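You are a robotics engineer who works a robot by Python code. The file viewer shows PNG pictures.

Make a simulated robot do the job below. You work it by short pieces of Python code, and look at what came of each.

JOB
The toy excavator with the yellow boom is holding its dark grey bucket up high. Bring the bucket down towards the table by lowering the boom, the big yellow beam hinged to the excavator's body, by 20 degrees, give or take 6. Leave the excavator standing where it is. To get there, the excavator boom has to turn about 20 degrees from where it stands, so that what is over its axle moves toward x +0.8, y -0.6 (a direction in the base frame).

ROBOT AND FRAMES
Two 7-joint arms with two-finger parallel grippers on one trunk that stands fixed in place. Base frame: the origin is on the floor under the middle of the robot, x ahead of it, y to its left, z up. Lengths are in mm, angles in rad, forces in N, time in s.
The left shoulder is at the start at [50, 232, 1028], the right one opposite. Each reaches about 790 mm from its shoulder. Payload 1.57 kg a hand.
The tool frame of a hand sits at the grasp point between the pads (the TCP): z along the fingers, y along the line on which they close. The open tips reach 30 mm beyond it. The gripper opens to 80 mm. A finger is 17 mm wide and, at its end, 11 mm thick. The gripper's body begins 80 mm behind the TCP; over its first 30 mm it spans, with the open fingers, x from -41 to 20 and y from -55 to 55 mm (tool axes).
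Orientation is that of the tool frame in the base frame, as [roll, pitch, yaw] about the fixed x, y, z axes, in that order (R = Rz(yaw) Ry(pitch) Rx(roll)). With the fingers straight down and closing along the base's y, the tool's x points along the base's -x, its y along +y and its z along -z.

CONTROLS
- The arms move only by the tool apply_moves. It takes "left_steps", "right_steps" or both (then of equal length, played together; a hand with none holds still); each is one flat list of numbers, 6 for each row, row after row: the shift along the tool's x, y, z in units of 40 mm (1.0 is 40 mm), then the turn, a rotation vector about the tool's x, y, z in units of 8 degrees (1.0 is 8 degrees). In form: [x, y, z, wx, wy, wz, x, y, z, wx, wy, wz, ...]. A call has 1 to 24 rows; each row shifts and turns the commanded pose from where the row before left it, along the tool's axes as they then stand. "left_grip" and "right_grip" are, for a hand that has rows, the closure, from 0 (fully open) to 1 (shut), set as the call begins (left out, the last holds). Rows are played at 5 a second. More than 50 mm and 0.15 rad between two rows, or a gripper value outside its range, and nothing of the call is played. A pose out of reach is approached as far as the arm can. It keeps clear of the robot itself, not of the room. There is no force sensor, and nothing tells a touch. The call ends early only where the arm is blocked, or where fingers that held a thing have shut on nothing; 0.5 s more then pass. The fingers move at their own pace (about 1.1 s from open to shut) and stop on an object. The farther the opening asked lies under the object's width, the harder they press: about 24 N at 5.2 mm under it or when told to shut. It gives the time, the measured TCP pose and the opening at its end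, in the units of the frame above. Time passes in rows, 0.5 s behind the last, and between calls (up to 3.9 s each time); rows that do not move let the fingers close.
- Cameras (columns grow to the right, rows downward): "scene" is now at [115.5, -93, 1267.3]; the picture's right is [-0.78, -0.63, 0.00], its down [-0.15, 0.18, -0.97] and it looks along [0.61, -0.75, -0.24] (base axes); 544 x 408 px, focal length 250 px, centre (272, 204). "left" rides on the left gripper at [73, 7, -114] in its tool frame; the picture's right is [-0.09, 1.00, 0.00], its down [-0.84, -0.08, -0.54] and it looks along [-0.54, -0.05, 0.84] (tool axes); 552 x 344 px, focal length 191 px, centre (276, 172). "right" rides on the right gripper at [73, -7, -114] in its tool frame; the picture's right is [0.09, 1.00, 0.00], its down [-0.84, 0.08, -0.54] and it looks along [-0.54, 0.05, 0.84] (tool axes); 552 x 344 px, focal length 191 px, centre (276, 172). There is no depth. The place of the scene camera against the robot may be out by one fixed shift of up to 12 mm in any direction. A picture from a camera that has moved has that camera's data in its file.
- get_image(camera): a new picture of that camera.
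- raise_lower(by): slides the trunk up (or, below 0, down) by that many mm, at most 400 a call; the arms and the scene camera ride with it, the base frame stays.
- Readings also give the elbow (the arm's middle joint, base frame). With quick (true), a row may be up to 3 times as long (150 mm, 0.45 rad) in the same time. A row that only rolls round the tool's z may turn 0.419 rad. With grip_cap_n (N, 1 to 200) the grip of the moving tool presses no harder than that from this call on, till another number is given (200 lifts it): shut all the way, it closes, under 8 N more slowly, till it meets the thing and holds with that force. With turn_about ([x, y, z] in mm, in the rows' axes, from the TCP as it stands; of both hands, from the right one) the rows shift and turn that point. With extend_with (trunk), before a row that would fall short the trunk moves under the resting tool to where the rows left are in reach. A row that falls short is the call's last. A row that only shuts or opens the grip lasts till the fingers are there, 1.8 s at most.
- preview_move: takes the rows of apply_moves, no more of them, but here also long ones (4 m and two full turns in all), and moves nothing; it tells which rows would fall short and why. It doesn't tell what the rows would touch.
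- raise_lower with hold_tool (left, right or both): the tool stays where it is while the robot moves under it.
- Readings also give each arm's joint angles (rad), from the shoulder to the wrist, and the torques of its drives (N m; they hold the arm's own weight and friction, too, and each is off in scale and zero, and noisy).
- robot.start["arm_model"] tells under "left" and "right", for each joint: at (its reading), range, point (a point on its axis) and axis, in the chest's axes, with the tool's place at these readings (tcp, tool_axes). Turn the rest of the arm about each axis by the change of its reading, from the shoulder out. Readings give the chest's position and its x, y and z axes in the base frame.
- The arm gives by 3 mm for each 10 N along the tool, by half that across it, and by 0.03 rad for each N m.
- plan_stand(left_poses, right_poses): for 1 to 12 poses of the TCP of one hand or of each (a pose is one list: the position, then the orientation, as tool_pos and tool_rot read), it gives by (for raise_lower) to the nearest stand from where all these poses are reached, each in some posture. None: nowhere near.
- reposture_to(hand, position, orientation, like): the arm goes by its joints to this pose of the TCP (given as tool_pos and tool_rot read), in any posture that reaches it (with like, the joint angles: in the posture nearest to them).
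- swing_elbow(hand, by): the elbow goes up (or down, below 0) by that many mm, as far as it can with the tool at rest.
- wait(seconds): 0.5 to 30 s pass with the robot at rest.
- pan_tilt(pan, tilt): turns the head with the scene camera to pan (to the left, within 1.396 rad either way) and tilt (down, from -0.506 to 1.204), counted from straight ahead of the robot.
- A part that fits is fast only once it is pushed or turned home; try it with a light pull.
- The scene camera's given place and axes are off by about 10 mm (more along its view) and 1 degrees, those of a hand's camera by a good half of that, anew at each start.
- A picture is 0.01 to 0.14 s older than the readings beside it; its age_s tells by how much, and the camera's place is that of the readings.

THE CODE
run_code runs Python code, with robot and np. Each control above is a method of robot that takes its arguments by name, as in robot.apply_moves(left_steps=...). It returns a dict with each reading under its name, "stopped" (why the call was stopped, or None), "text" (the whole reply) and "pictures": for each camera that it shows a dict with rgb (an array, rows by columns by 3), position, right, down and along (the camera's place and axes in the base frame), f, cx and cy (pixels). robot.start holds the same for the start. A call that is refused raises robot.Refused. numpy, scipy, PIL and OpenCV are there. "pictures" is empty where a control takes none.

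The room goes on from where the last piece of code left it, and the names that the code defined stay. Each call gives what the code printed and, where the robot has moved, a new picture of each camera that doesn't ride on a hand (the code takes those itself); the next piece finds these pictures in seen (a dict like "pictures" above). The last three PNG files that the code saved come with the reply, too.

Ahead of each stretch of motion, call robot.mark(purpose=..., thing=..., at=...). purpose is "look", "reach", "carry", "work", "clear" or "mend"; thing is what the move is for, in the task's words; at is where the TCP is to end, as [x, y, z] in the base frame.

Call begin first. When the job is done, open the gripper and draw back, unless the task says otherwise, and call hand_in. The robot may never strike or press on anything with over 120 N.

Request:
begin()

```text
The code runs in /workdir/runs/start0.
clock: 0.0
left_tool_pos: [405.8, -72.0, 1055.3]
left_tool_rot: [-3.141, -0.001, -3.139]
left_gripper_width: 80.0
left_joint angles: [2.046, -0.119, -1.381, 1.037, -1.211, 1.908, -1.876]
left_joint torques: [12.43, 2.04, 4.59, -0.98, -0.07, -0.03, -0.11]
left_elbow: [309.2, 179.3, 1162.3]
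right_tool_pos: [241.5, -331.8, 1090.5]
right_tool_rot: [-3.14, 0.0, 3.141]
right_gripper_width: 80.1
right_joint angles: [0.258, 2.101, 0.485, 1.998, -0.724, 1.936, -2.484]
right_joint torques: [1.86, 7.42, 3.15, -3.94, 0.02, 0.01, -0.02]
right_elbow: [26.0, -481.3, 1183.5]
trunk travel left (down, up): [-197.0, 246.0]
chest position: [1.5, -0.1, 1028.0]
chest axes: [[1.0, 0.0, 0.0], [0.0, 1.0, 0.0], [0.0, 0.0, 1.0]]
head pan, tilt: [-0.888, 0.237]
at 0 s; pictures: scene
```

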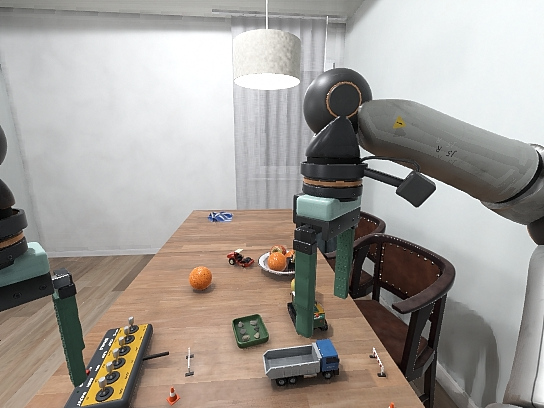

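```python
from PIL import Image
import json
print(robot.start.keys())
print(robot.start['arm_model'])
def save(p,name,scale=2):
    im=Image.fromarray(np.asarray(p['rgb']).astype(np.uint8))
    im=im.resize((im.width*scale,im.height*scale),Image.LANCZOS); im.save(name)
P={}
for c in ['scene','left','right']:
    r=robot.get_image(camera=c)
    p=r['pictures'][c]; P[c+'0']=p
    print(c,{k:v for k,v in p.items() if k!='rgb'})
    save(p,c+'0.png')
```

```text
dict_keys(['stopped', 'text', 'clock', 'left_tool_pos', 'left_tool_rot', 'left_gripper_width', 'left_joint angles', 'left_joint torques', 'left_elbow', 'right_tool_pos', 'right_tool_rot', 'right_gripper_width', 'right_joint angles', 'right_joint torques', 'right_elbow', 'trunk travel left (down, up)', 'chest position', 'chest axes', 'head pan, tilt', 'pictures', 'arm_model'])
{'left': {'at': [2.04553, -0.11816, -1.37986, 1.03742, -1.21143, 1.90695, -1.87658], 'range': [[-1.15192, 2.96706], [-0.40143, 2.56563], [-2.56563, 2.56563], [0.03491, 2.51327], [-2.86234, 2.86234], [-2.00713, 2.00713], [-3.00197, 3.00197]], 'point': [[50.0, 167.7, 0.0], [50.0, 232.1, 0.0], [128.0, 221.7, 40.1], [306.3, 177.9, 136.0], [349.5, 103.7, 172.8], [404.9, -70.6, 236.8], [404.9, -70.6, 181.8]], 'axis': [[0.0, -1.0, 0.0], [-0.4571, 0.0, 0.8894], [-0.8832, 0.1179, -0.4539], [0.4289, -0.1884, -0.8835], [-0.2857, 0.8995, -0.3305], [0.9531, 0.3028, 0.0001], [-0.0003, 0.0007, 1.0]], 'slides': [False, False, False, False, False, False, False], 'tcp': [405.0, -70.7, 26.8], 'tool_axes': [[-1.0, -0.0019, -0.0003], [-0.0019, 1.0, -0.0007], [0.0003, -0.0007, -1.0]]}, 'right': {'at': [0.25761, 2.1012, 0.48468, 1.9977, -0.72466, 1.93522, -2.48308], 'range': [[-1.15192, 2.96706], [-0.40143, 2.56563], [-2.56563, 2.56563], [0.03491, 2.51327], [-2.86234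, 2.86234], [-2.00713, 2.00713], [-3.00197, 3.00197]], 'point': [[50.0, -167.7, 0.0], [50.0, -232.1, 0.0], [38.6, -308.3, 43.2], [27.1, -481.4, 156.4], [98.4, -443.0, 202.9], [241.6, -332.2, 271.9], [241.6, -332.2, 216.9]], 'axis': [[0.0, -1.0, 0.0], [-0.967, 0.0, -0.2548], [-0.1289, -0.8626, 0.4892], [-0.645, 0.4477, 0.6193], [0.739, 0.5717, 0.3564], [-0.6119, 0.791, -0.0001], [0.0001, 0.0, -1.0]], 'slides': [False, False, False, False, False, False, False], 'tcp': [241.6, -332.2, 61.9], 'tool_axes': [[-1.0, 0.0, -0.0001], [0.0, 1.0, 0.0], [0.0001, 0.0, -1.0]]}}
scene {'position': array([ 115.5,  -93. , 1267.3]), 'right': array([-0.7763, -0.6303,  0.    ]), 'down': array([-0.1484,  0.1828, -0.9719]), 'along': array([ 0.6126, -0.7545, -0.2355]), 'f': 250.0, 'cx': 272.0, 'cy': 204.0, 'age_s': 0.068}
left {'position': array([ 332.3,  -63.8, 1169.7]), 'right': array([ 0.0899,  0.9959, -0.0015]), 'down': array([ 0.8366, -0.0746,  0.5427]), 'along': array([ 0.5404, -0.0501, -0.84  ]), 'f': 190.8, 'cx': 276.0, 'cy': 172.0, 'age_s': 0.08}
right {'position': array([ 169.2, -339.7, 1204.1]), 'right': array([-9.170e-02,  9.958e-01,  4.000e-04]), 'down': array([0.8369, 0.0768, 0.542 ]), 'along': array([ 0.5396,  0.0501, -0.8404]), 'f': 190.8, 'cx': 276.0, 'cy': 172.0, 'age_s': 0.082}
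at 0 s; pictures: scene0.png, left0.png, right0.png
```

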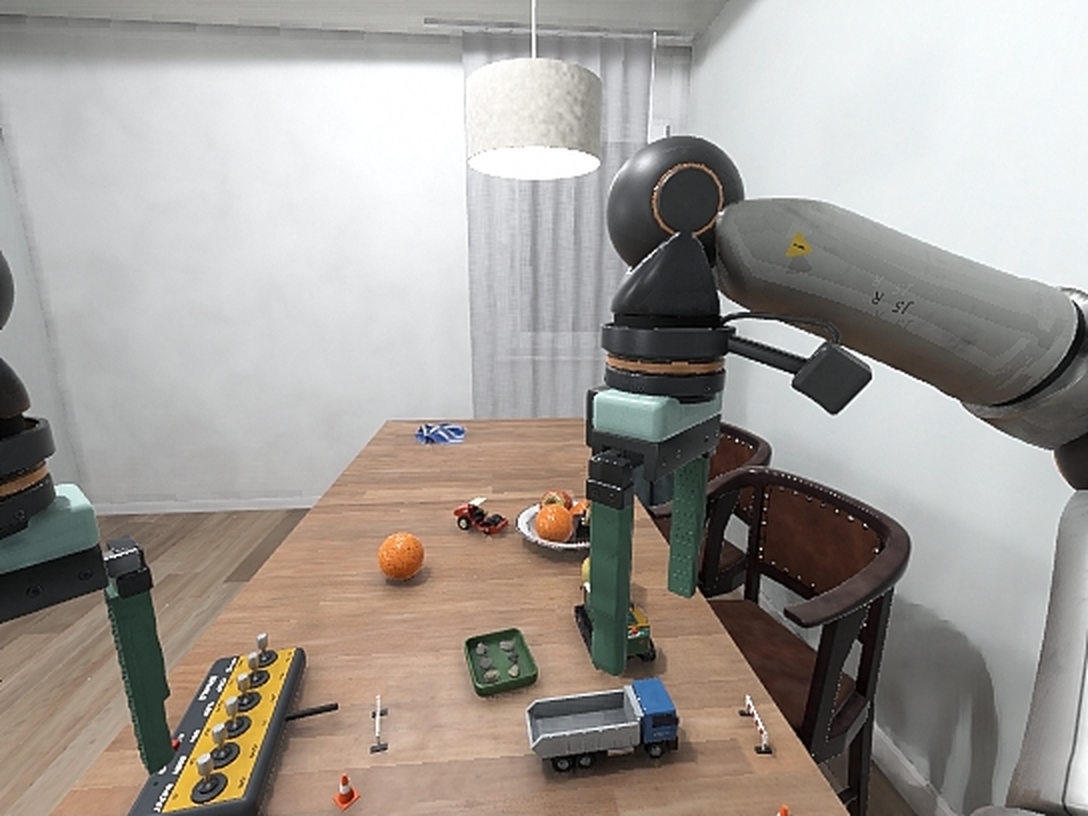

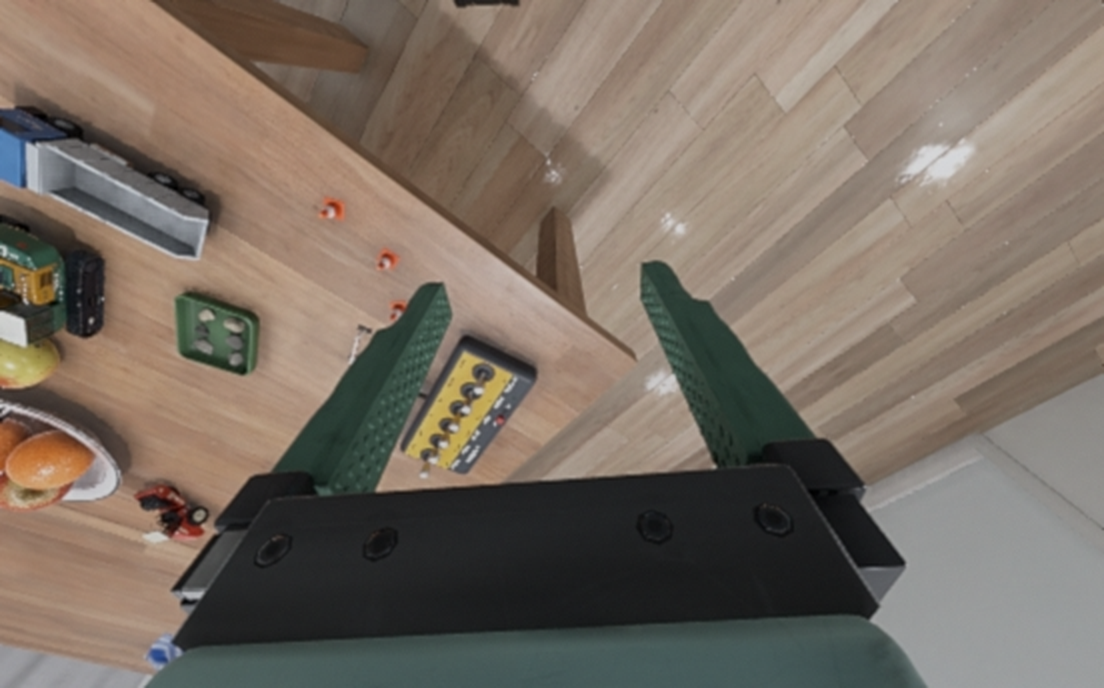

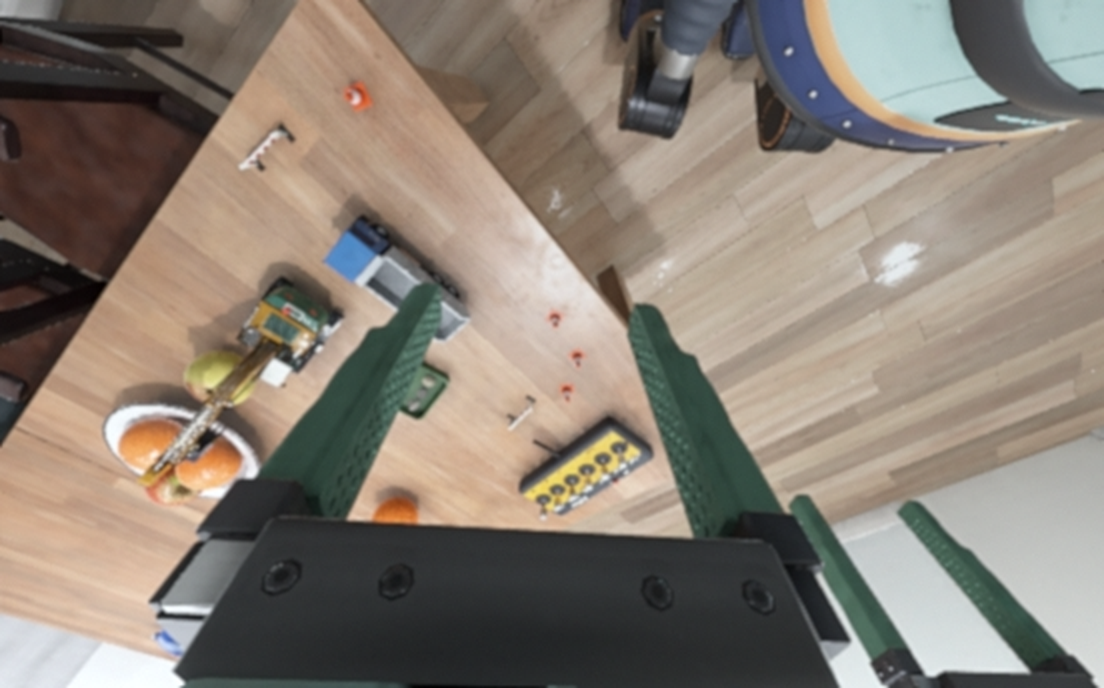

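```python
def crop(p,box,name,scale=6):
    im=Image.fromarray(np.asarray(p['rgb']).astype(np.uint8)).crop(box)
    im=im.resize((im.width*scale,im.height*scale),Image.BICUBIC); im.save(name)
crop(P['scene0'],(50,300,200,408),'a.png',7)
crop(P['right0'],(40,120,200,270),'b.png',6)
crop(P['left0'],(185,155,285,250),'c.png',10)
```

```text
at 0 s; pictures: a.png, b.png, c.png
```

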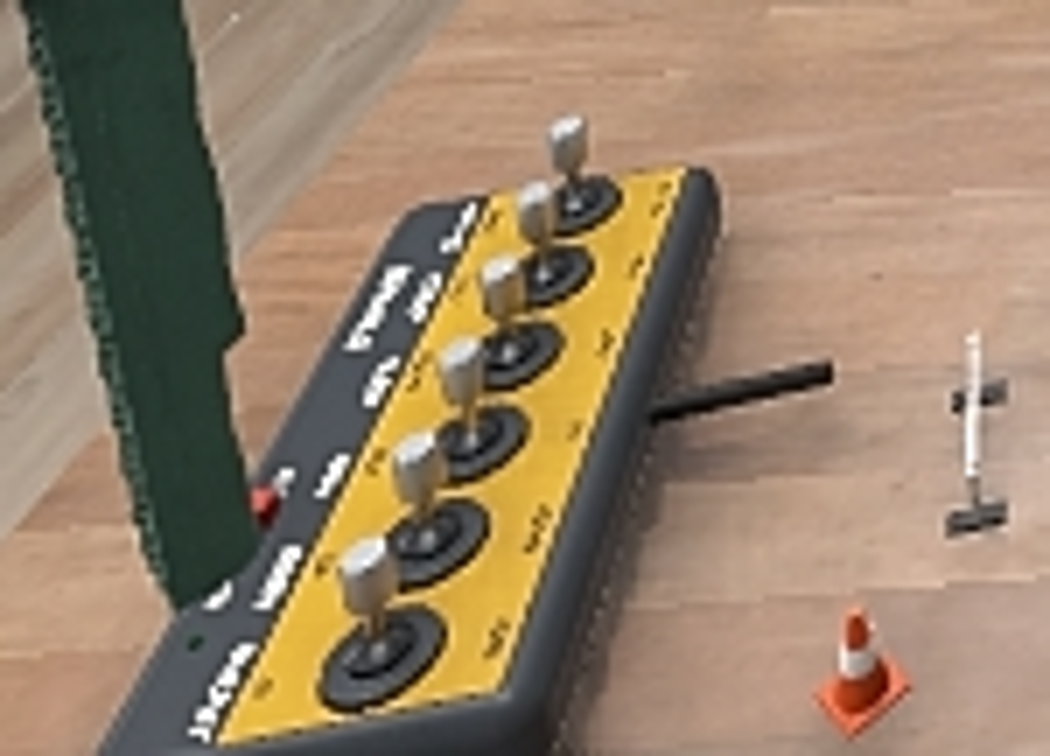

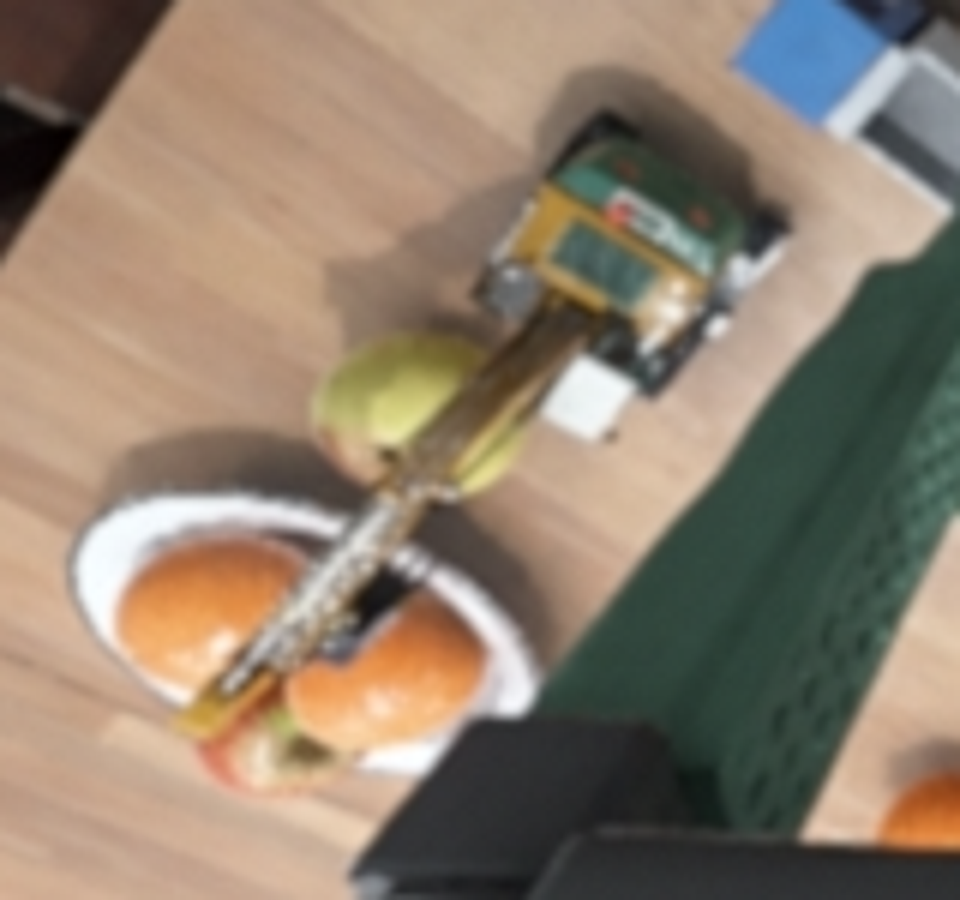

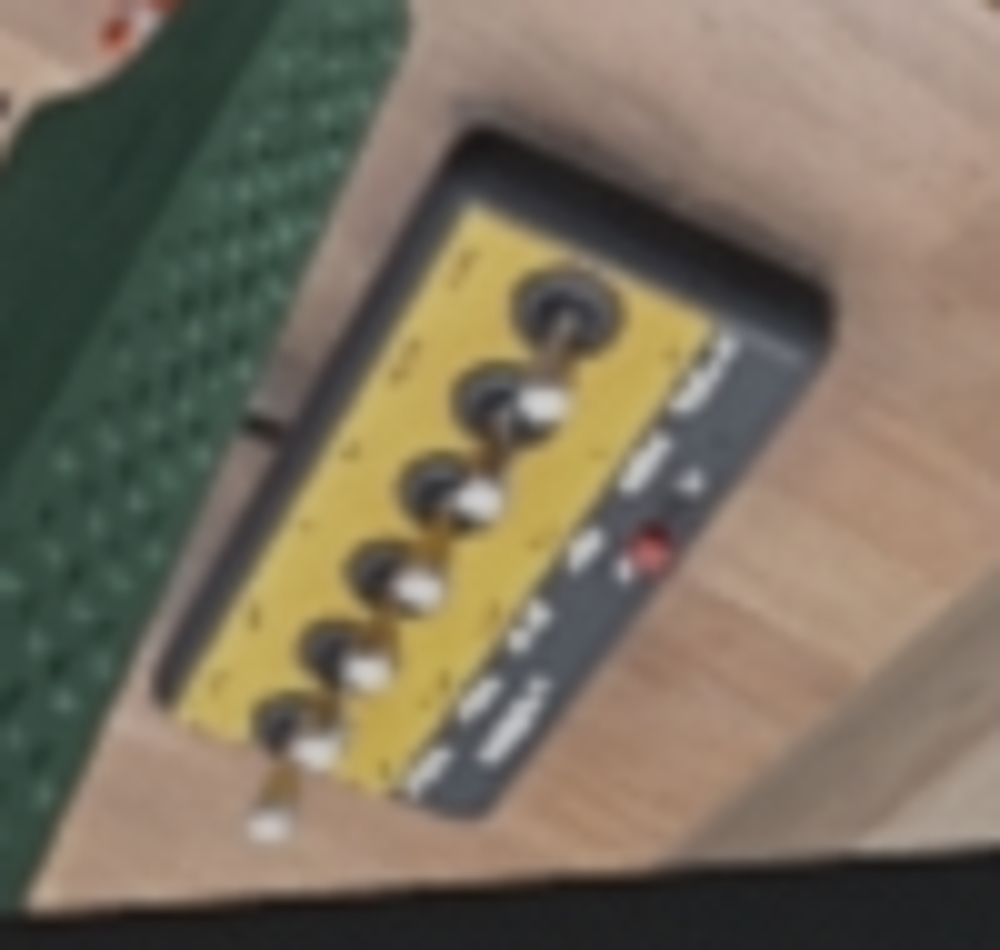

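```python
def ray(p,u,v):
    d=np.array(p['along'])+np.array(p['right'])*(u-p['cx'])/p['f']+np.array(p['down'])*(v-p['cy'])/p['f']
    return np.array(p['position'],float),d/np.linalg.norm(d)
def tri(obs):
    A=np.zeros((3,3));b=np.zeros(3);rs=[]
    for p,u,v in obs:
        o,d=ray(p,u,v);M=np.eye(3)-np.outer(d,d);A+=M;b+=M@o;rs.append((o,M))
    x=np.linalg.solve(A,b)
    return x.round(1),[round(float(np.linalg.norm(M@(x-o))),1) for o,M in rs]
def onz(p,u,v,z):
    o,d=ray(p,u,v);return (o+d*(z-o[2])/d[2]).round(1)
def proj(p,x):
    d=np.array(x,float)-p['position'];z=d@p['along']
    return np.array([p['cx']+p['f']*(d@p['right'])/z,p['cy']+p['f']*(d@p['down'])/z])
S,L,R=P['scene0'],P['left0'],P['right0']
print('tray',tri([(S,250,331),(L,108,166)]))
print('cone',tri([(S,173,398),(L,199,154),(R,283,195)]))
print('lever1 base',tri([(S,50+380/7,300+655/7),(L,185+56.8,155+31.3),(R,309.5,224)]))
print('lever1 top',tri([(S,50+365/7,300+555/7),(L,185+54,155+40.5)]))
print('lever6 top',tri([(S,50+567/7,300+128/7),(L,185+27,155+82.5)]))
print('red',tri([(S,50+262/7,300+500/7),(L,185+65,155+55)]))
print('cab roof',tri([(R,40+590/6,120+398/6),(L,4,165)]))
print('truck cab',tri([(S,326,347),(R,175,129),(L,3,80)]))
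print('tractor',tri([(S,239,251),(L,78,269)]))
crop(P['scene0'],(250,230,370,360),'a.png',8)
crop(P['left0'],(0,90,100,270),'b.png',6)
crop(P['right0'],(245,190,335,270),'c.png',10)
```

```text
tray (array([ 551.5, -529.3,  740.6]), [1.4, 1.4])
cone (array([ 540.4, -281.9,  744.8]), [2.7, 6.4, 5.1])
lever1 base (array([ 630.1, -186.5,  774.2]), [4.6, 8.1, 4.1])
lever1 top (array([ 627.3, -186.6,  810.2]), [5.5, 5.5])
lever6 top (array([ 826.4, -319.3,  770.4]), [5.0, 5.0])
red (array([ 710.6, -178.6,  776.8]), [7.2, 7.2])
cab roof (array([ 485.8, -653.5,  825.1]), [0.2, 0.2])
truck cab (array([ 332.9, -550.1,  800.8]), [7.7, 4.9, 3.1])
tractor (array([ 962.7, -876.6,  757.4]), [4.9, 4.9])
at 0 s; pictures: a.png, b.png, c.png
```

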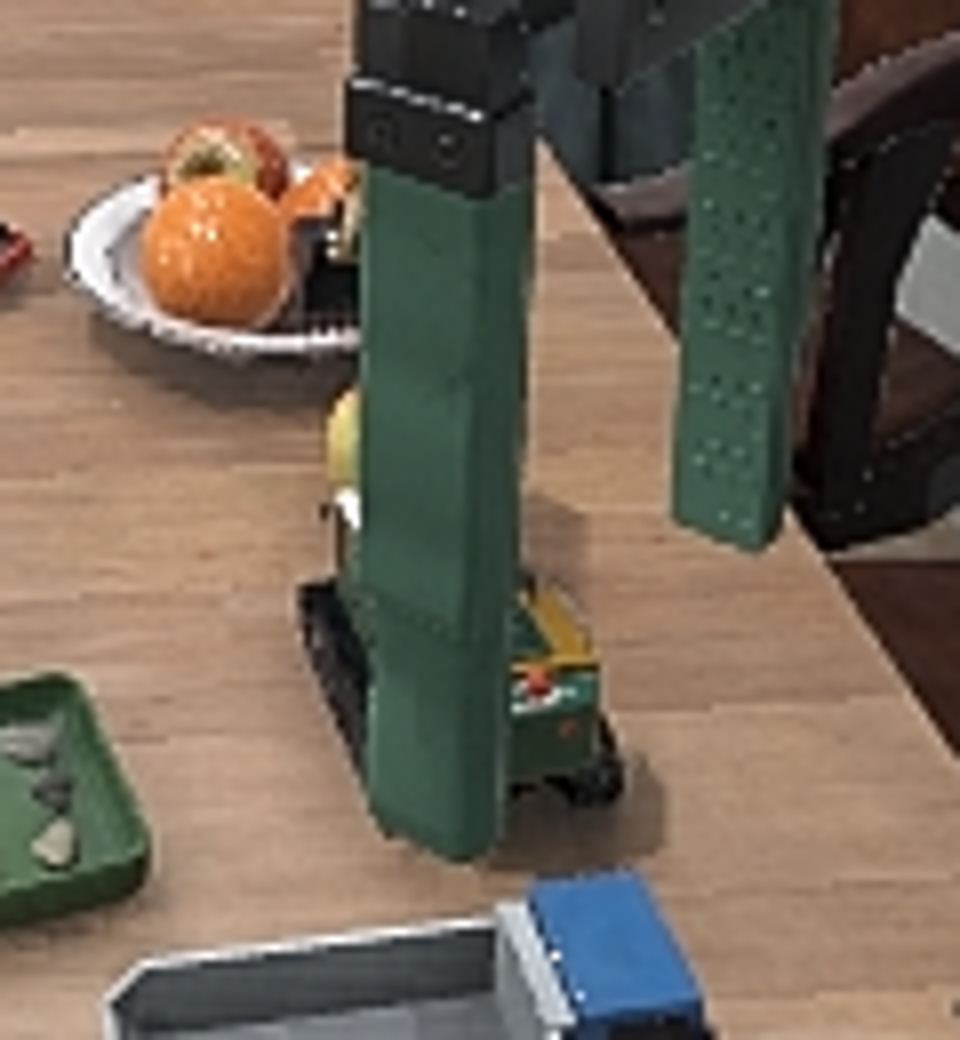

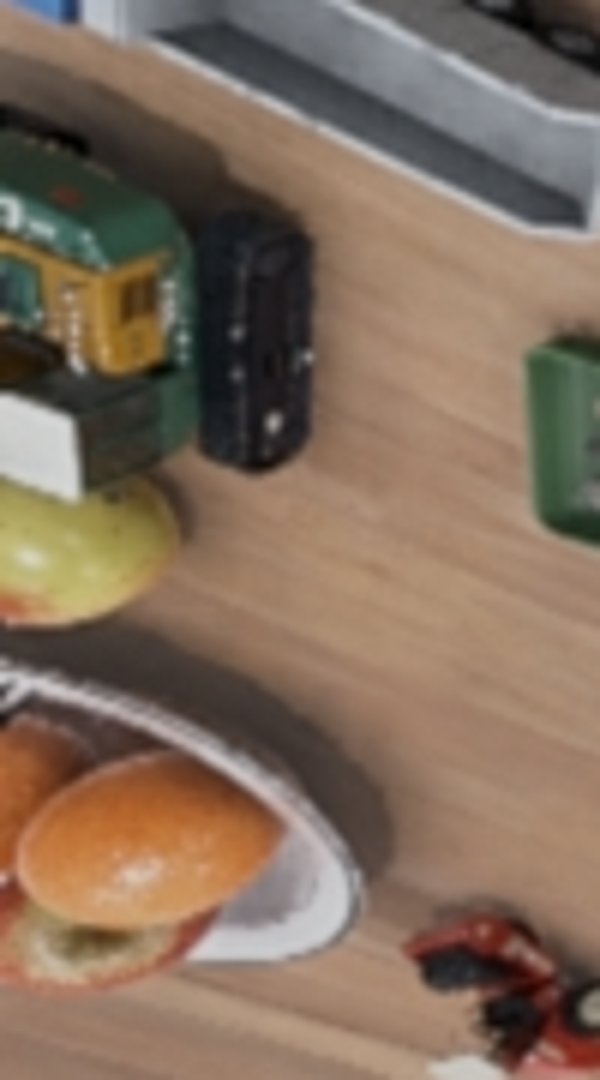

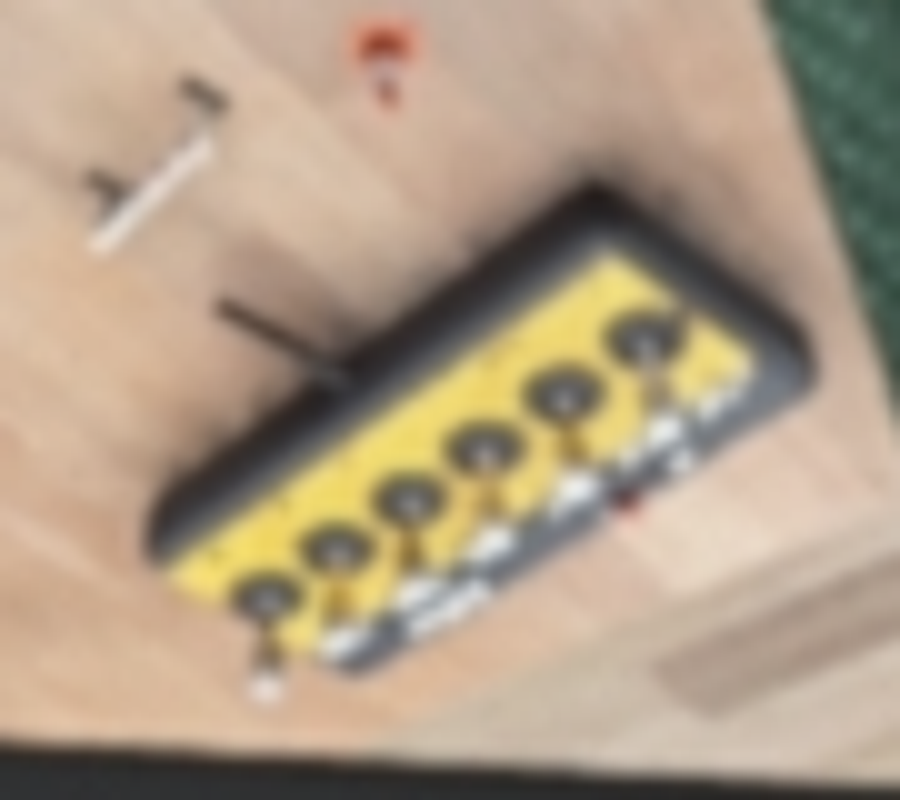

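```python
from scipy.spatial.transform import Rotation as Rot, Slerp
print('bucket',tri([(S,290.6,263.8),(R,101.7,221.7)]))
print('switch',tri([(S,250+538/8,230+682/8),(R,40+622/6,120+213/6)]))
print('tail light L',tri([(L,65/6,90+195/6),(R,40+700/6,120+215/6)]))
print('apple',tri([(L,50/6,90+545/6),(R,40+420/6,120+412/6)]))
print('cab corner FL',tri([(L,78/6,90+500/6),(R,40+592/6,120+442/6),(S,250+333/8,230+490/8)]))
def onplane(p,u,v,x0,n):
    o,d=ray(p,u,v);return (o+d*((np.array(x0)-o)@n)/(d@n)).round(1)
for nm,(u,v) in dict(rearR=(605,112),rearL=(785,215),frontL=(650,398),frontR=(476,292)).items():
    print(nm,onz(R,40+u/6,120+v/6,755))
print('foot',onz(R,135.8,172.5,800))
def Rm(rpy): return Rot.from_euler('xyz',rpy).as_matrix()
def rows_to(p0,R0,p1,R1,n=None,ease=True):
    p0=np.array(p0,float);p1=np.array(p1,float)
    ang=np.linalg.norm(Rot.from_matrix(R0.T@R1).as_rotvec())
    if n is None: n=int(max(3,np.ceil(np.linalg.norm(p1-p0)/28),np.ceil(ang/0.085)))
    sl=Slerp([0,1],Rot.from_matrix([R0,R1]));rows=[];pp,Rp=p0,R0
    for i in range(1,n+1):
        t=i/n
        if ease: t=t*t*(3-2*t)
        p=p0+(p1-p0)*t;Ri=sl(t).as_matrix()
        rows+=list(Rp.T@(p-pp)/40)+list(Rot.from_matrix(Rp.T@Ri).as_rotvec()/np.radians(8));pp,Rp=p,Ri
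    return [float(x) for x in rows]
def Rtool(head,tilt=0):
    # fingers down, tilted by tilt (deg) toward heading
    h=np.array([np.cos(np.radians(head)),np.sin(np.radians(head)),0]);y=np.array([-h[1],h[0],0])
    z=np.array([0,0,-1.])*np.cos(np.radians(tilt))+h*np.sin(np.radians(tilt))
    return np.column_stack([np.cross(y,z),y,z])
st=robot.start
for tl in (0,20,40):
    for pos in ([560,-540,1020],[510,-720,900]):
        r=robot.preview_move(right_steps=rows_to(st['right_tool_pos'],Rm(st['right_tool_rot']),pos,Rtool(-37,tl)))
        print(tl,pos,r['text'])
```

```text
bucket (array([ 545. , -716.6,  886. ]), [4.4, 4.4])
switch (array([ 386.5, -610. ,  831. ]), [5.0, 5.0])
tail light L (array([ 409.1, -604.5,  797. ]), [1.5, 1.5])
apple (array([ 560.3, -796.3,  758. ]), [1.4, 1.4])
cab corner FL (array([ 508.8, -664.4,  820.6]), [2.7, 4.7, 6.2])
rearR [ 389.3 -660.8  755. ]
rearL [ 432.2 -595.7  755. ]
frontL [ 541.9 -682.4  755. ]
frontR [ 486.3 -745.9  755. ]
foot [ 462.5 -667.8  800. ]
0 [560, -540, 1020] right hand would fall short: row 11, 12, 13, 14 (row 11: joint 2, 7 at its end (1 is at the shoulder); short by 12.0 mm and 0.017 rad; no clear posture reaches the last pose from here; it does with the tool turned by [-0.314, -0.419, 0.0] rad about the base axes; with extend_with the robot looks for a place from which the rows are in reach)
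0 [510, -720, 900] right hand would fall short: row 13, 14, 15, 16, 17, 18 (row 13: joint 1, 7 at its end (1 is at the shoulder); short by 38.0 mm and 0.035 rad; no clear posture reaches the last pose from here; with extend_with the robot looks for a place from which the rows are in reach)
20 [560, -540, 1020] every row is in reach
20 [510, -720, 900] right hand would fall short: row 15, 16, 17, 18 (row 15: joint 1, 7 at its end (1 is at the shoulder); short by 10.0 mm and 0.0 rad; no clear posture reaches the last pose from here; it does with the tool turned by [-0.314, -0.419, 0.0] rad about the base axes; with extend_with the robot looks for a place from which the rows are in reach)
40 [560, -540, 1020] every row is in reach
40 [510, -720, 900] every row is in reach
at 0 s; pictures: scene
```

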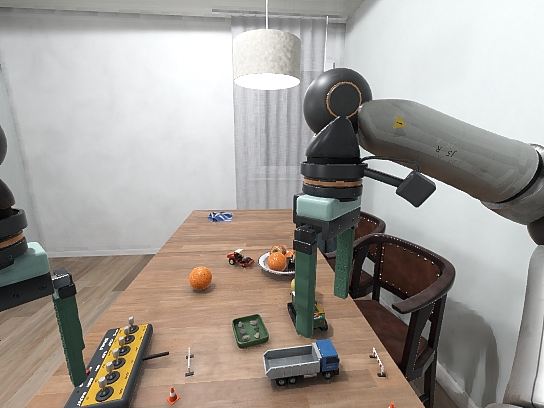

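```python
import cv2
hd=-39;h=np.array([np.cos(np.radians(hd)),np.sin(np.radians(hd)),0]);n=np.array([-h[1],h[0],0]);C0=np.array([462,-668,740.])
K={}
for nm,(u,v) in dict(foot=(135.8,172.5),bend=(110,200),top=(70.8,240.8),bucket=(101.7,221.7),rear=(152,148)).items():
    x=onplane(R,u,v,C0,n);K[nm]=x;print(nm,x,round((x-C0)@h),round(x[2]))
K['fl']=np.array([542,-682,740]);K['rl']=np.array([432,-596,740])
def camat(p,Rt):
    a=Rm(st['right_tool_rot']);Q=Rt@a.T
    return dict(position=np.array(p)+Q@(R['position']-np.array(st['right_tool_pos'])),right=Q@R['right'],down=Q@R['down'],along=Q@R['along'],f=R['f'],cx=276,cy=172)
ims=[]
for pos,H,T in [([500,-520,1010],-55,25),([490,-540,990],-62,30),([470,-550,980],-55,35),([510,-530,980],-70,30)]:
    c=camat(pos,Rtool(H,T));im=np.ascontiguousarray(R['rgb']).astype(np.uint8).copy()
    for k,x in K.items():
        u,v=proj(c,x);cv2.circle(im,(int(u),int(v)),3,(255,0,0),-1);cv2.putText(im,k,(int(u)+4,int(v)),0,.4,(0,0,255))
    ims.append(im);print(c['position'].round(),round((c['position']-C0)@n),round((c['position']-C0)@h),robot.preview_move(right_steps=rows_to(st['right_tool_pos'],Rm(st['right_tool_rot']),pos,Rtool(H,T)))['text'])
Image.fromarray(np.vstack([np.hstack(ims[:2]),np.hstack(ims[2:])])).save('a.png')
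```

```text
foot [ 464.5 -670.   797.2] 3 797
bend [ 501.  -699.6  863.8] 50 864
top [ 538.7 -730.1  950.4] 99 950
bucket [ 654.  -823.5  801. ] 247 801
rear [ 387.1 -607.3  803.2] -96 803
[ 428. -432. 1082.] 162 -175 every row is in reach
[ 427. -438. 1052.] 156 -172 every row is in reach
[ 392. -453. 1032.] 123 -190 every row is in reach
[ 462. -421. 1042.] 192 -156 every row is in reach
at 0 s; pictures: scene, a.png
```

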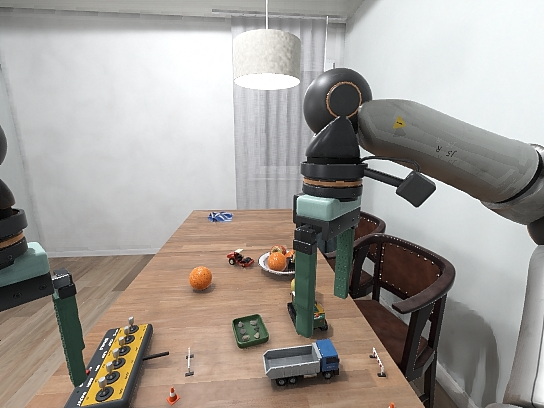

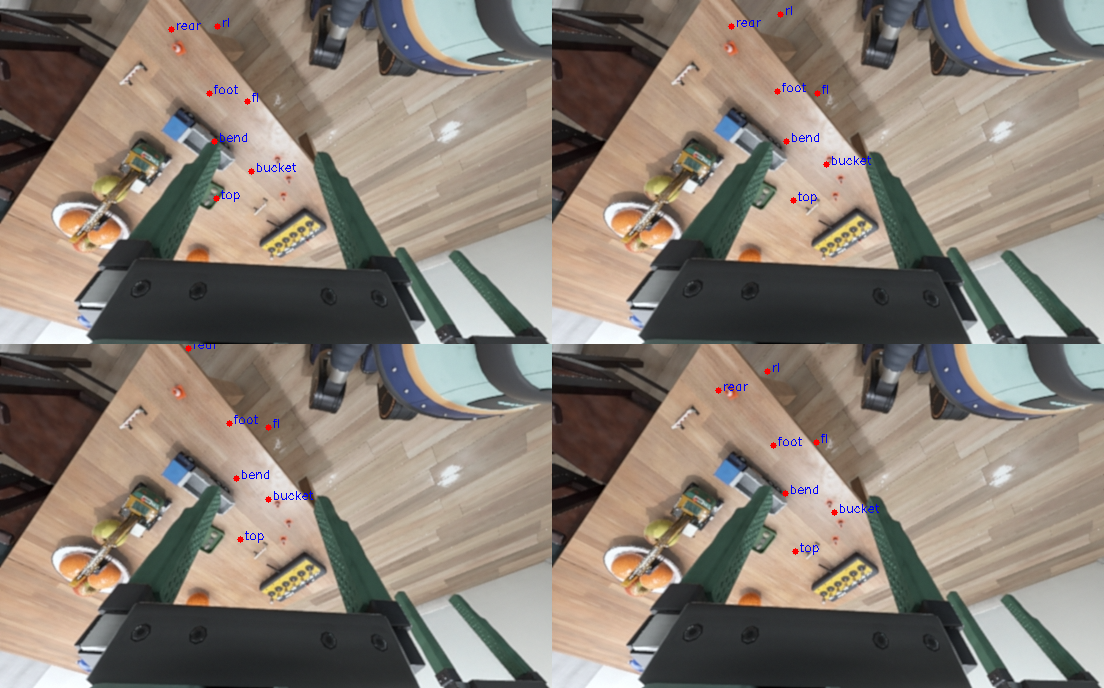

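```python
tgt=[520,-540,985];Rt=Rtool(-72,28)
rows=rows_to(st['right_tool_pos'],Rm(st['right_tool_rot']),tgt,Rt,n=14)
pv=robot.preview_move(right_steps=rows)['text'];print(pv)
if 'every row' in pv:
    robot.mark(purpose='reach',thing='excavator boom',at=tgt)
    cur=robot.apply_moves(right_steps=rows);print(cur['text'])
    R1=robot.get_image(camera='right')['pictures']['right'];S1=robot.get_image(camera='scene')['pictures']['scene']
    save(R1,'a.png');crop(S1,(240,200,370,350),'b.png',7)
```

```text
every row is in reach
clock: 3.3
left_tool_pos: [405.8, -72.0, 1055.4]
left_tool_rot: [-3.141, -0.001, -3.139]
left_gripper_width: 80.0
left_joint angles: [2.047, -0.119, -1.379, 1.035, -1.211, 1.908, -1.878]
left_joint torques: [12.48, 1.81, 4.6, -0.95, -0.03, -0.02, -0.17]
left_elbow: [309.2, 179.3, 1162.3]
right_tool_pos: [521.8, -539.0, 982.5]
right_tool_rot: [3.141, 0.49, 1.882]
right_gripper_width: 80.1
right_joint angles: [-0.698, 2.402, 0.407, 1.133, -1.299, 1.316, -1.817]
right_joint torques: [9.68, 6.58, 2.91, -3.81, -0.34, -0.18, 0.03]
right_elbow: [207.8, -425.3, 1190.3]
right joints allow a turn about the tool's z of: [4.887, -1.047]
trunk travel left (down, up): [-197.0, 246.0]
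chest position: [0.1, -0.9, 1027.0]
chest axes: [[1.0, 0.0, -0.0001], [0.0, 1.0, 0.0], [0.0001, 0.0, 1.0]]
head pan, tilt: [-0.888, 0.237]
at 3 s; pictures: scene, a.png, b.png
```

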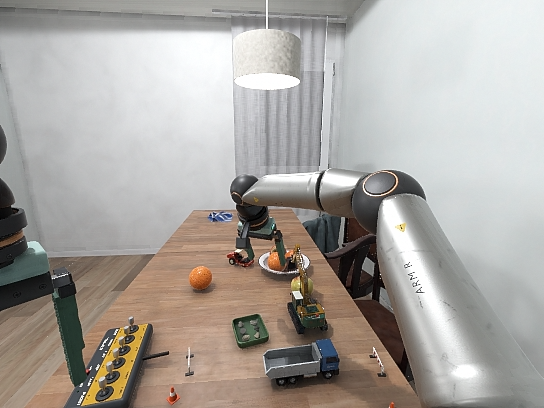

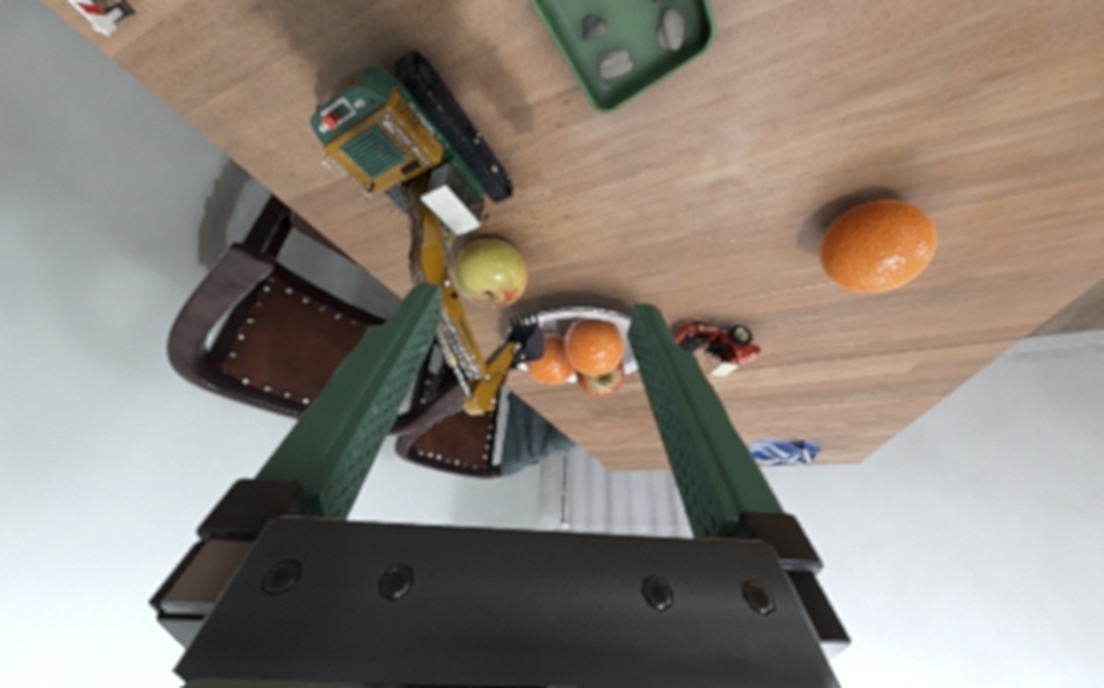

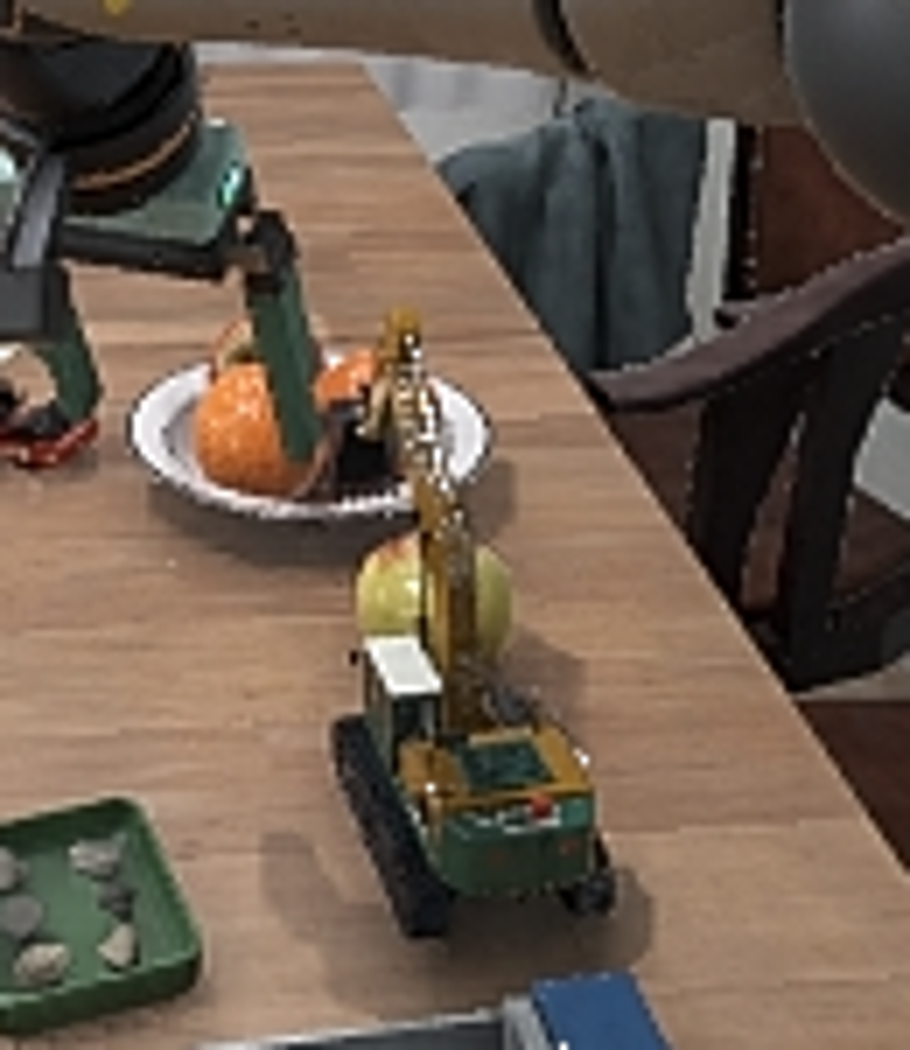

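```python
def avg(cam,k=6):
    ps=[robot.get_image(camera=cam)['pictures'][cam] for i in range(k)]
    p=dict(ps[0]);p['rgb']=np.mean([np.asarray(q['rgb'],float) for q in ps],0).round().astype(np.uint8)
    print(cam,'diff',np.abs(np.asarray(ps[0]['rgb'],float)-ps[-1]['rgb']).mean());return p
R1=avg('right',3);S1=avg('scene',3)
from PIL import ImageFilter
def crop2(p,box,name,scale=8,g=0.7):
    a=(np.asarray(p['rgb'])/255.)**g*255
    im=Image.fromarray(a.astype(np.uint8)).crop(box)
    im=im.resize((im.width*scale,im.height*scale),Image.BICUBIC).filter(ImageFilter.UnsharpMask(scale*1.0,120,0)); im.save(name)
crop2(R1,(145,15,275,145),'a.png',8)
crop2(R1,(180,100,300,220),'b.png',8)
crop2(R,(55,130,185,255),'c.png',8)
```

```text
right diff 18.591280123019885
scene diff 0.827778078143022
at 3 s; pictures: a.png, b.png, c.png
```

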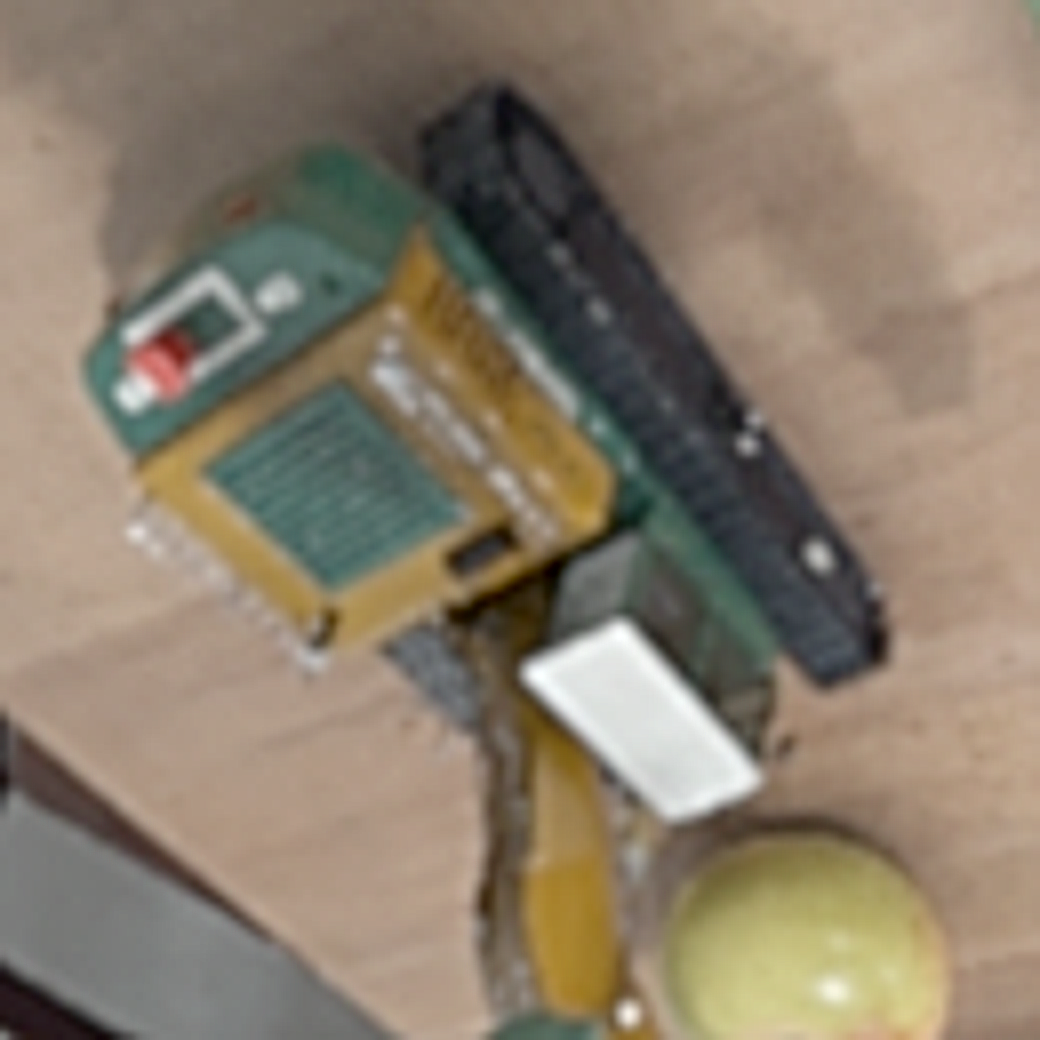

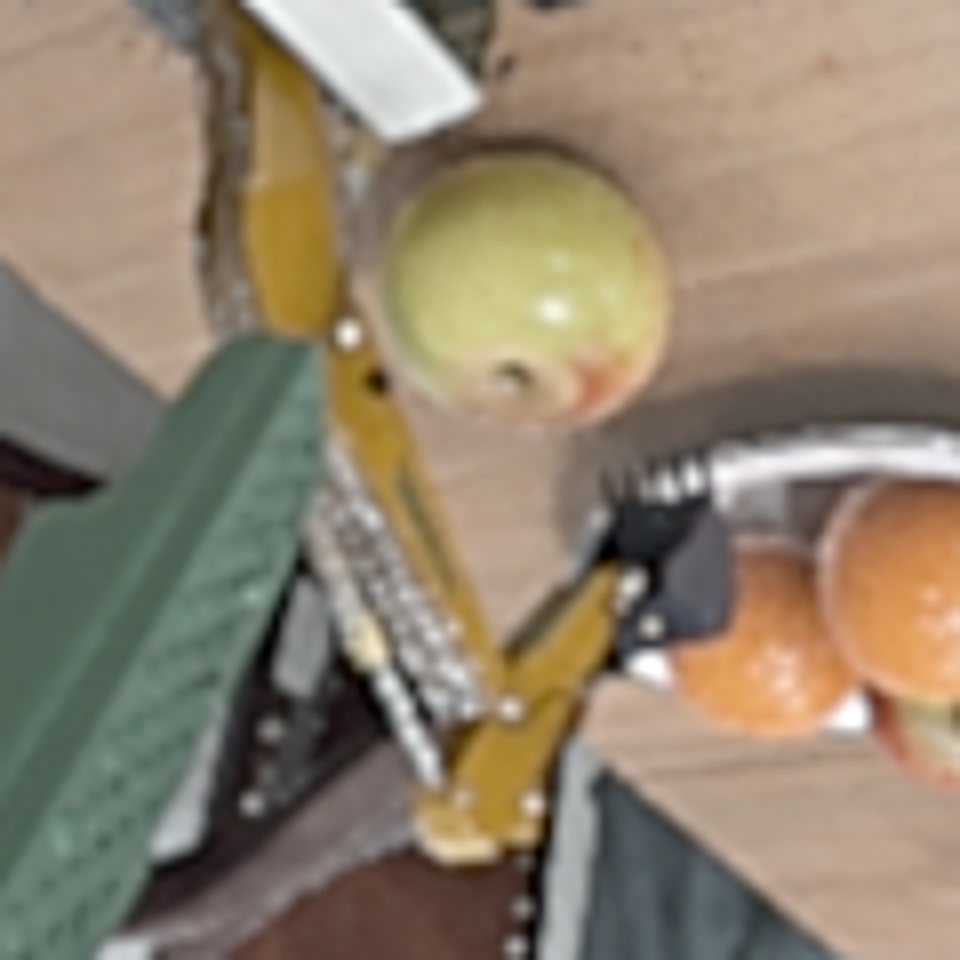

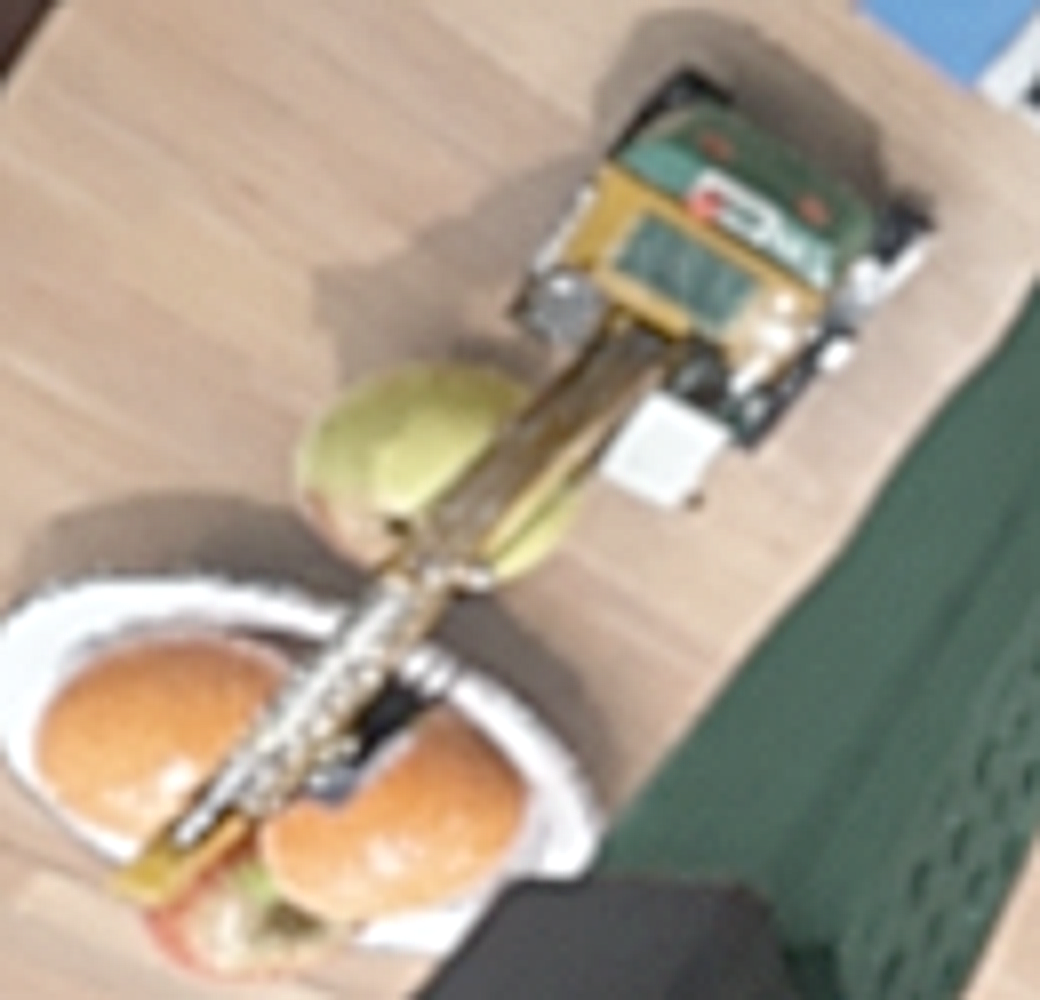

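```python
r0=lambda u,v:(R,55+u/8,130+v/8); ra=lambda u,v:(R1,145+u/8,15+v/8); rb=lambda u,v:(R1,180+u/8,100+v/8); s1=lambda u,v:(S1,240+u/7,200+v/7)
M=dict(cabRR=[r0(650,392),ra(520,668),s1(441,691)],cabRL=[r0(728,432),ra(622,617),s1(385,695)],cabFL=[r0(672,510),ra(765,780),s1(362,637)],cabFR=[r0(600,468),ra(672,824),s1(415,637)],
 sw=[r0(705,203),ra(155,368),s1(541,803)],gRR=[r0(645,215),ra(203,468),s1(555,782)],gRL=[r0(758,280),ra(340,378),s1(472,790)],gFL=[r0(722,330),ra(468,512)],gFR=[r0(615,265),ra(333,592),s1(530,740)],
 top=[r0(135,885),rb(455,850),s1(402,315)],pin=[r0(480,578),rb(347,332)],teeth=[r0(425,670),rb(680,480)],tail=[r0(813,208),ra(240,210),s1(497,857)],stem=[r0(400,527),rb(513,377)],apple=[r0(440,475),rb(525,287),s1(434,603)],
 rod=[r0(183,838),rb(435,780)],trackRL=[r0(935,215),ra(503,88),s1(405,935)])
X={}
for k,o in M.items():
    x,e=tri(o[:2]);X[k]=x
    print(k,x,e,'| s,n,z',round((x-C0)@h,1),round((x-C0)@n,1),x[2], '| scene res',(proj(S1,x)-np.array(o[2][1:])).round(1) if len(o)>2 else '')
```

```text
cabRR [ 455.4 -641.7  833.3] [2.8, 2.8] | s,n,z -21.7 16.3 833.3 | scene res [-2.7 -1.4]
cabRL [ 470.3 -624.8  831.3] [2.5, 2.5] | s,n,z -20.7 38.8 831.3 | scene res [-2.3 -0.6]
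cabFL [ 501.4 -649.3  832.8] [2.5, 2.5] | s,n,z 18.9 39.3 832.8 | scene res [-2.9 -0.4]
cabFR [ 487.  -667.5  832.7] [1.7, 1.7] | s,n,z 19.1 16.1 832.7 | scene res [-3.1 -1.3]
sw [ 396.1 -616.1  822.7] [2.3, 2.3] | s,n,z -83.9 -1.1 822.7 | scene res [-3.6 -1.1]
gRR [ 401.5 -633.4  822. ] [3.3, 3.3] | s,n,z -68.8 -11.2 822.0 | scene res [-4.2 -2. ]
gRL [ 422.  -608.9  820.1] [3.1, 3.1] | s,n,z -68.3 20.8 820.1 | scene res [-3.5 -1. ]
gFL [ 442.1 -626.   818.2] [2.7, 2.7] | s,n,z -41.9 20.1 818.2 | scene res 
gFR [ 421.1 -650.4  819.7] [1.9, 1.9] | s,n,z -42.9 -12.1 819.7 | scene res [-3.7 -1. ]
top [ 528.7 -718.1  955.3] [1.3, 1.3] | s,n,z 83.4 3.0 955.3 | scene res [-2.5 -1.2]
pin [ 486.9 -668.2  881. ] [3.2, 3.2] | s,n,z 19.5 15.5 881.0 | scene res 
teeth [ 577.7 -751.   836.2] [0.7, 0.7] | s,n,z 142.1 8.3 836.2 | scene res 
tail [ 404.6 -596.6  806.8] [2.4, 2.4] | s,n,z -89.5 19.4 806.8 | scene res [-4.1 -1.2]
stem [ 531.6 -754.6  816.8] [1.7, 1.7] | s,n,z 108.6 -23.5 816.8 | scene res 
apple [ 532.2 -760.1  786.5] [4.7, 4.7] | s,n,z 112.5 -27.4 786.5 | scene res [-2.2 -1. ]
rod [ 521.9 -711.4  945.1] [1.9, 1.9] | s,n,z 73.9 4.0 945.1 | scene res 
trackRL [ 432.2 -589.   759.1] [1.9, 1.9] | s,n,z -72.9 42.6 759.1 | scene res [-1.6 -0.3]
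at 3 s; pictures: none, as the robot has not moved
```

```python
def side(p,noff,name,s0=-120,s1_=220,z0=720,z1=990,k=3.2,g=0.7,pts=()):
    ss=np.arange(s0,s1_,1/k);zz=np.arange(z1,z0,-1/k);Sg,Zg=np.meshgrid(ss,zz)
    W=C0[None,None]*[1,1,0]+Sg[...,None]*h+noff*n+Zg[...,None]*np.array([0,0,1.])
    d=W-p['position'];z=d@p['along'];u=p['cx']+p['f']*(d@p['right'])/z-.5;v=p['cy']+p['f']*(d@p['down'])/z-.5
    u[z<1]=-9
    a=((np.asarray(p['rgb'])/255.)**g*255).astype(np.uint8)
    im=cv2.remap(a,u.astype(np.float32),v.astype(np.float32),cv2.INTER_CUBIC)
    ov=im.copy()
    for s in range(s0,s1_,20):
        x=int((s-s0)*k);cv2.line(ov,(x,0),(x,im.shape[0]),(0,0,255),1)
    for zv in range(z0,z1,20):
        y=int((z1-zv)*k);cv2.line(ov,(0,y),(im.shape[1],y),(0,0,255),1)
    im=cv2.addWeighted(im,.8,ov,.2,0)
    for s in range(s0,s1_,20): cv2.putText(im,str(s),(int((s-s0)*k)+2,12),0,.4,(0,0,255))
    for zv in range(z0,z1,20): cv2.putText(im,str(zv),(2,int((z1-zv)*k)-2),0,.4,(0,0,255))
    for s,zv in pts: cv2.circle(im,(int((s-s0)*k),int((z1-zv)*k)),4,(255,0,0),1)
    Image.fromarray(im).save(name);return im
side(R1,12,'a.png');side(R1,48,'b.png');side(R,12,'c.png')
```

```text
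at 3 s; pictures: a.png, b.png, c.png
```

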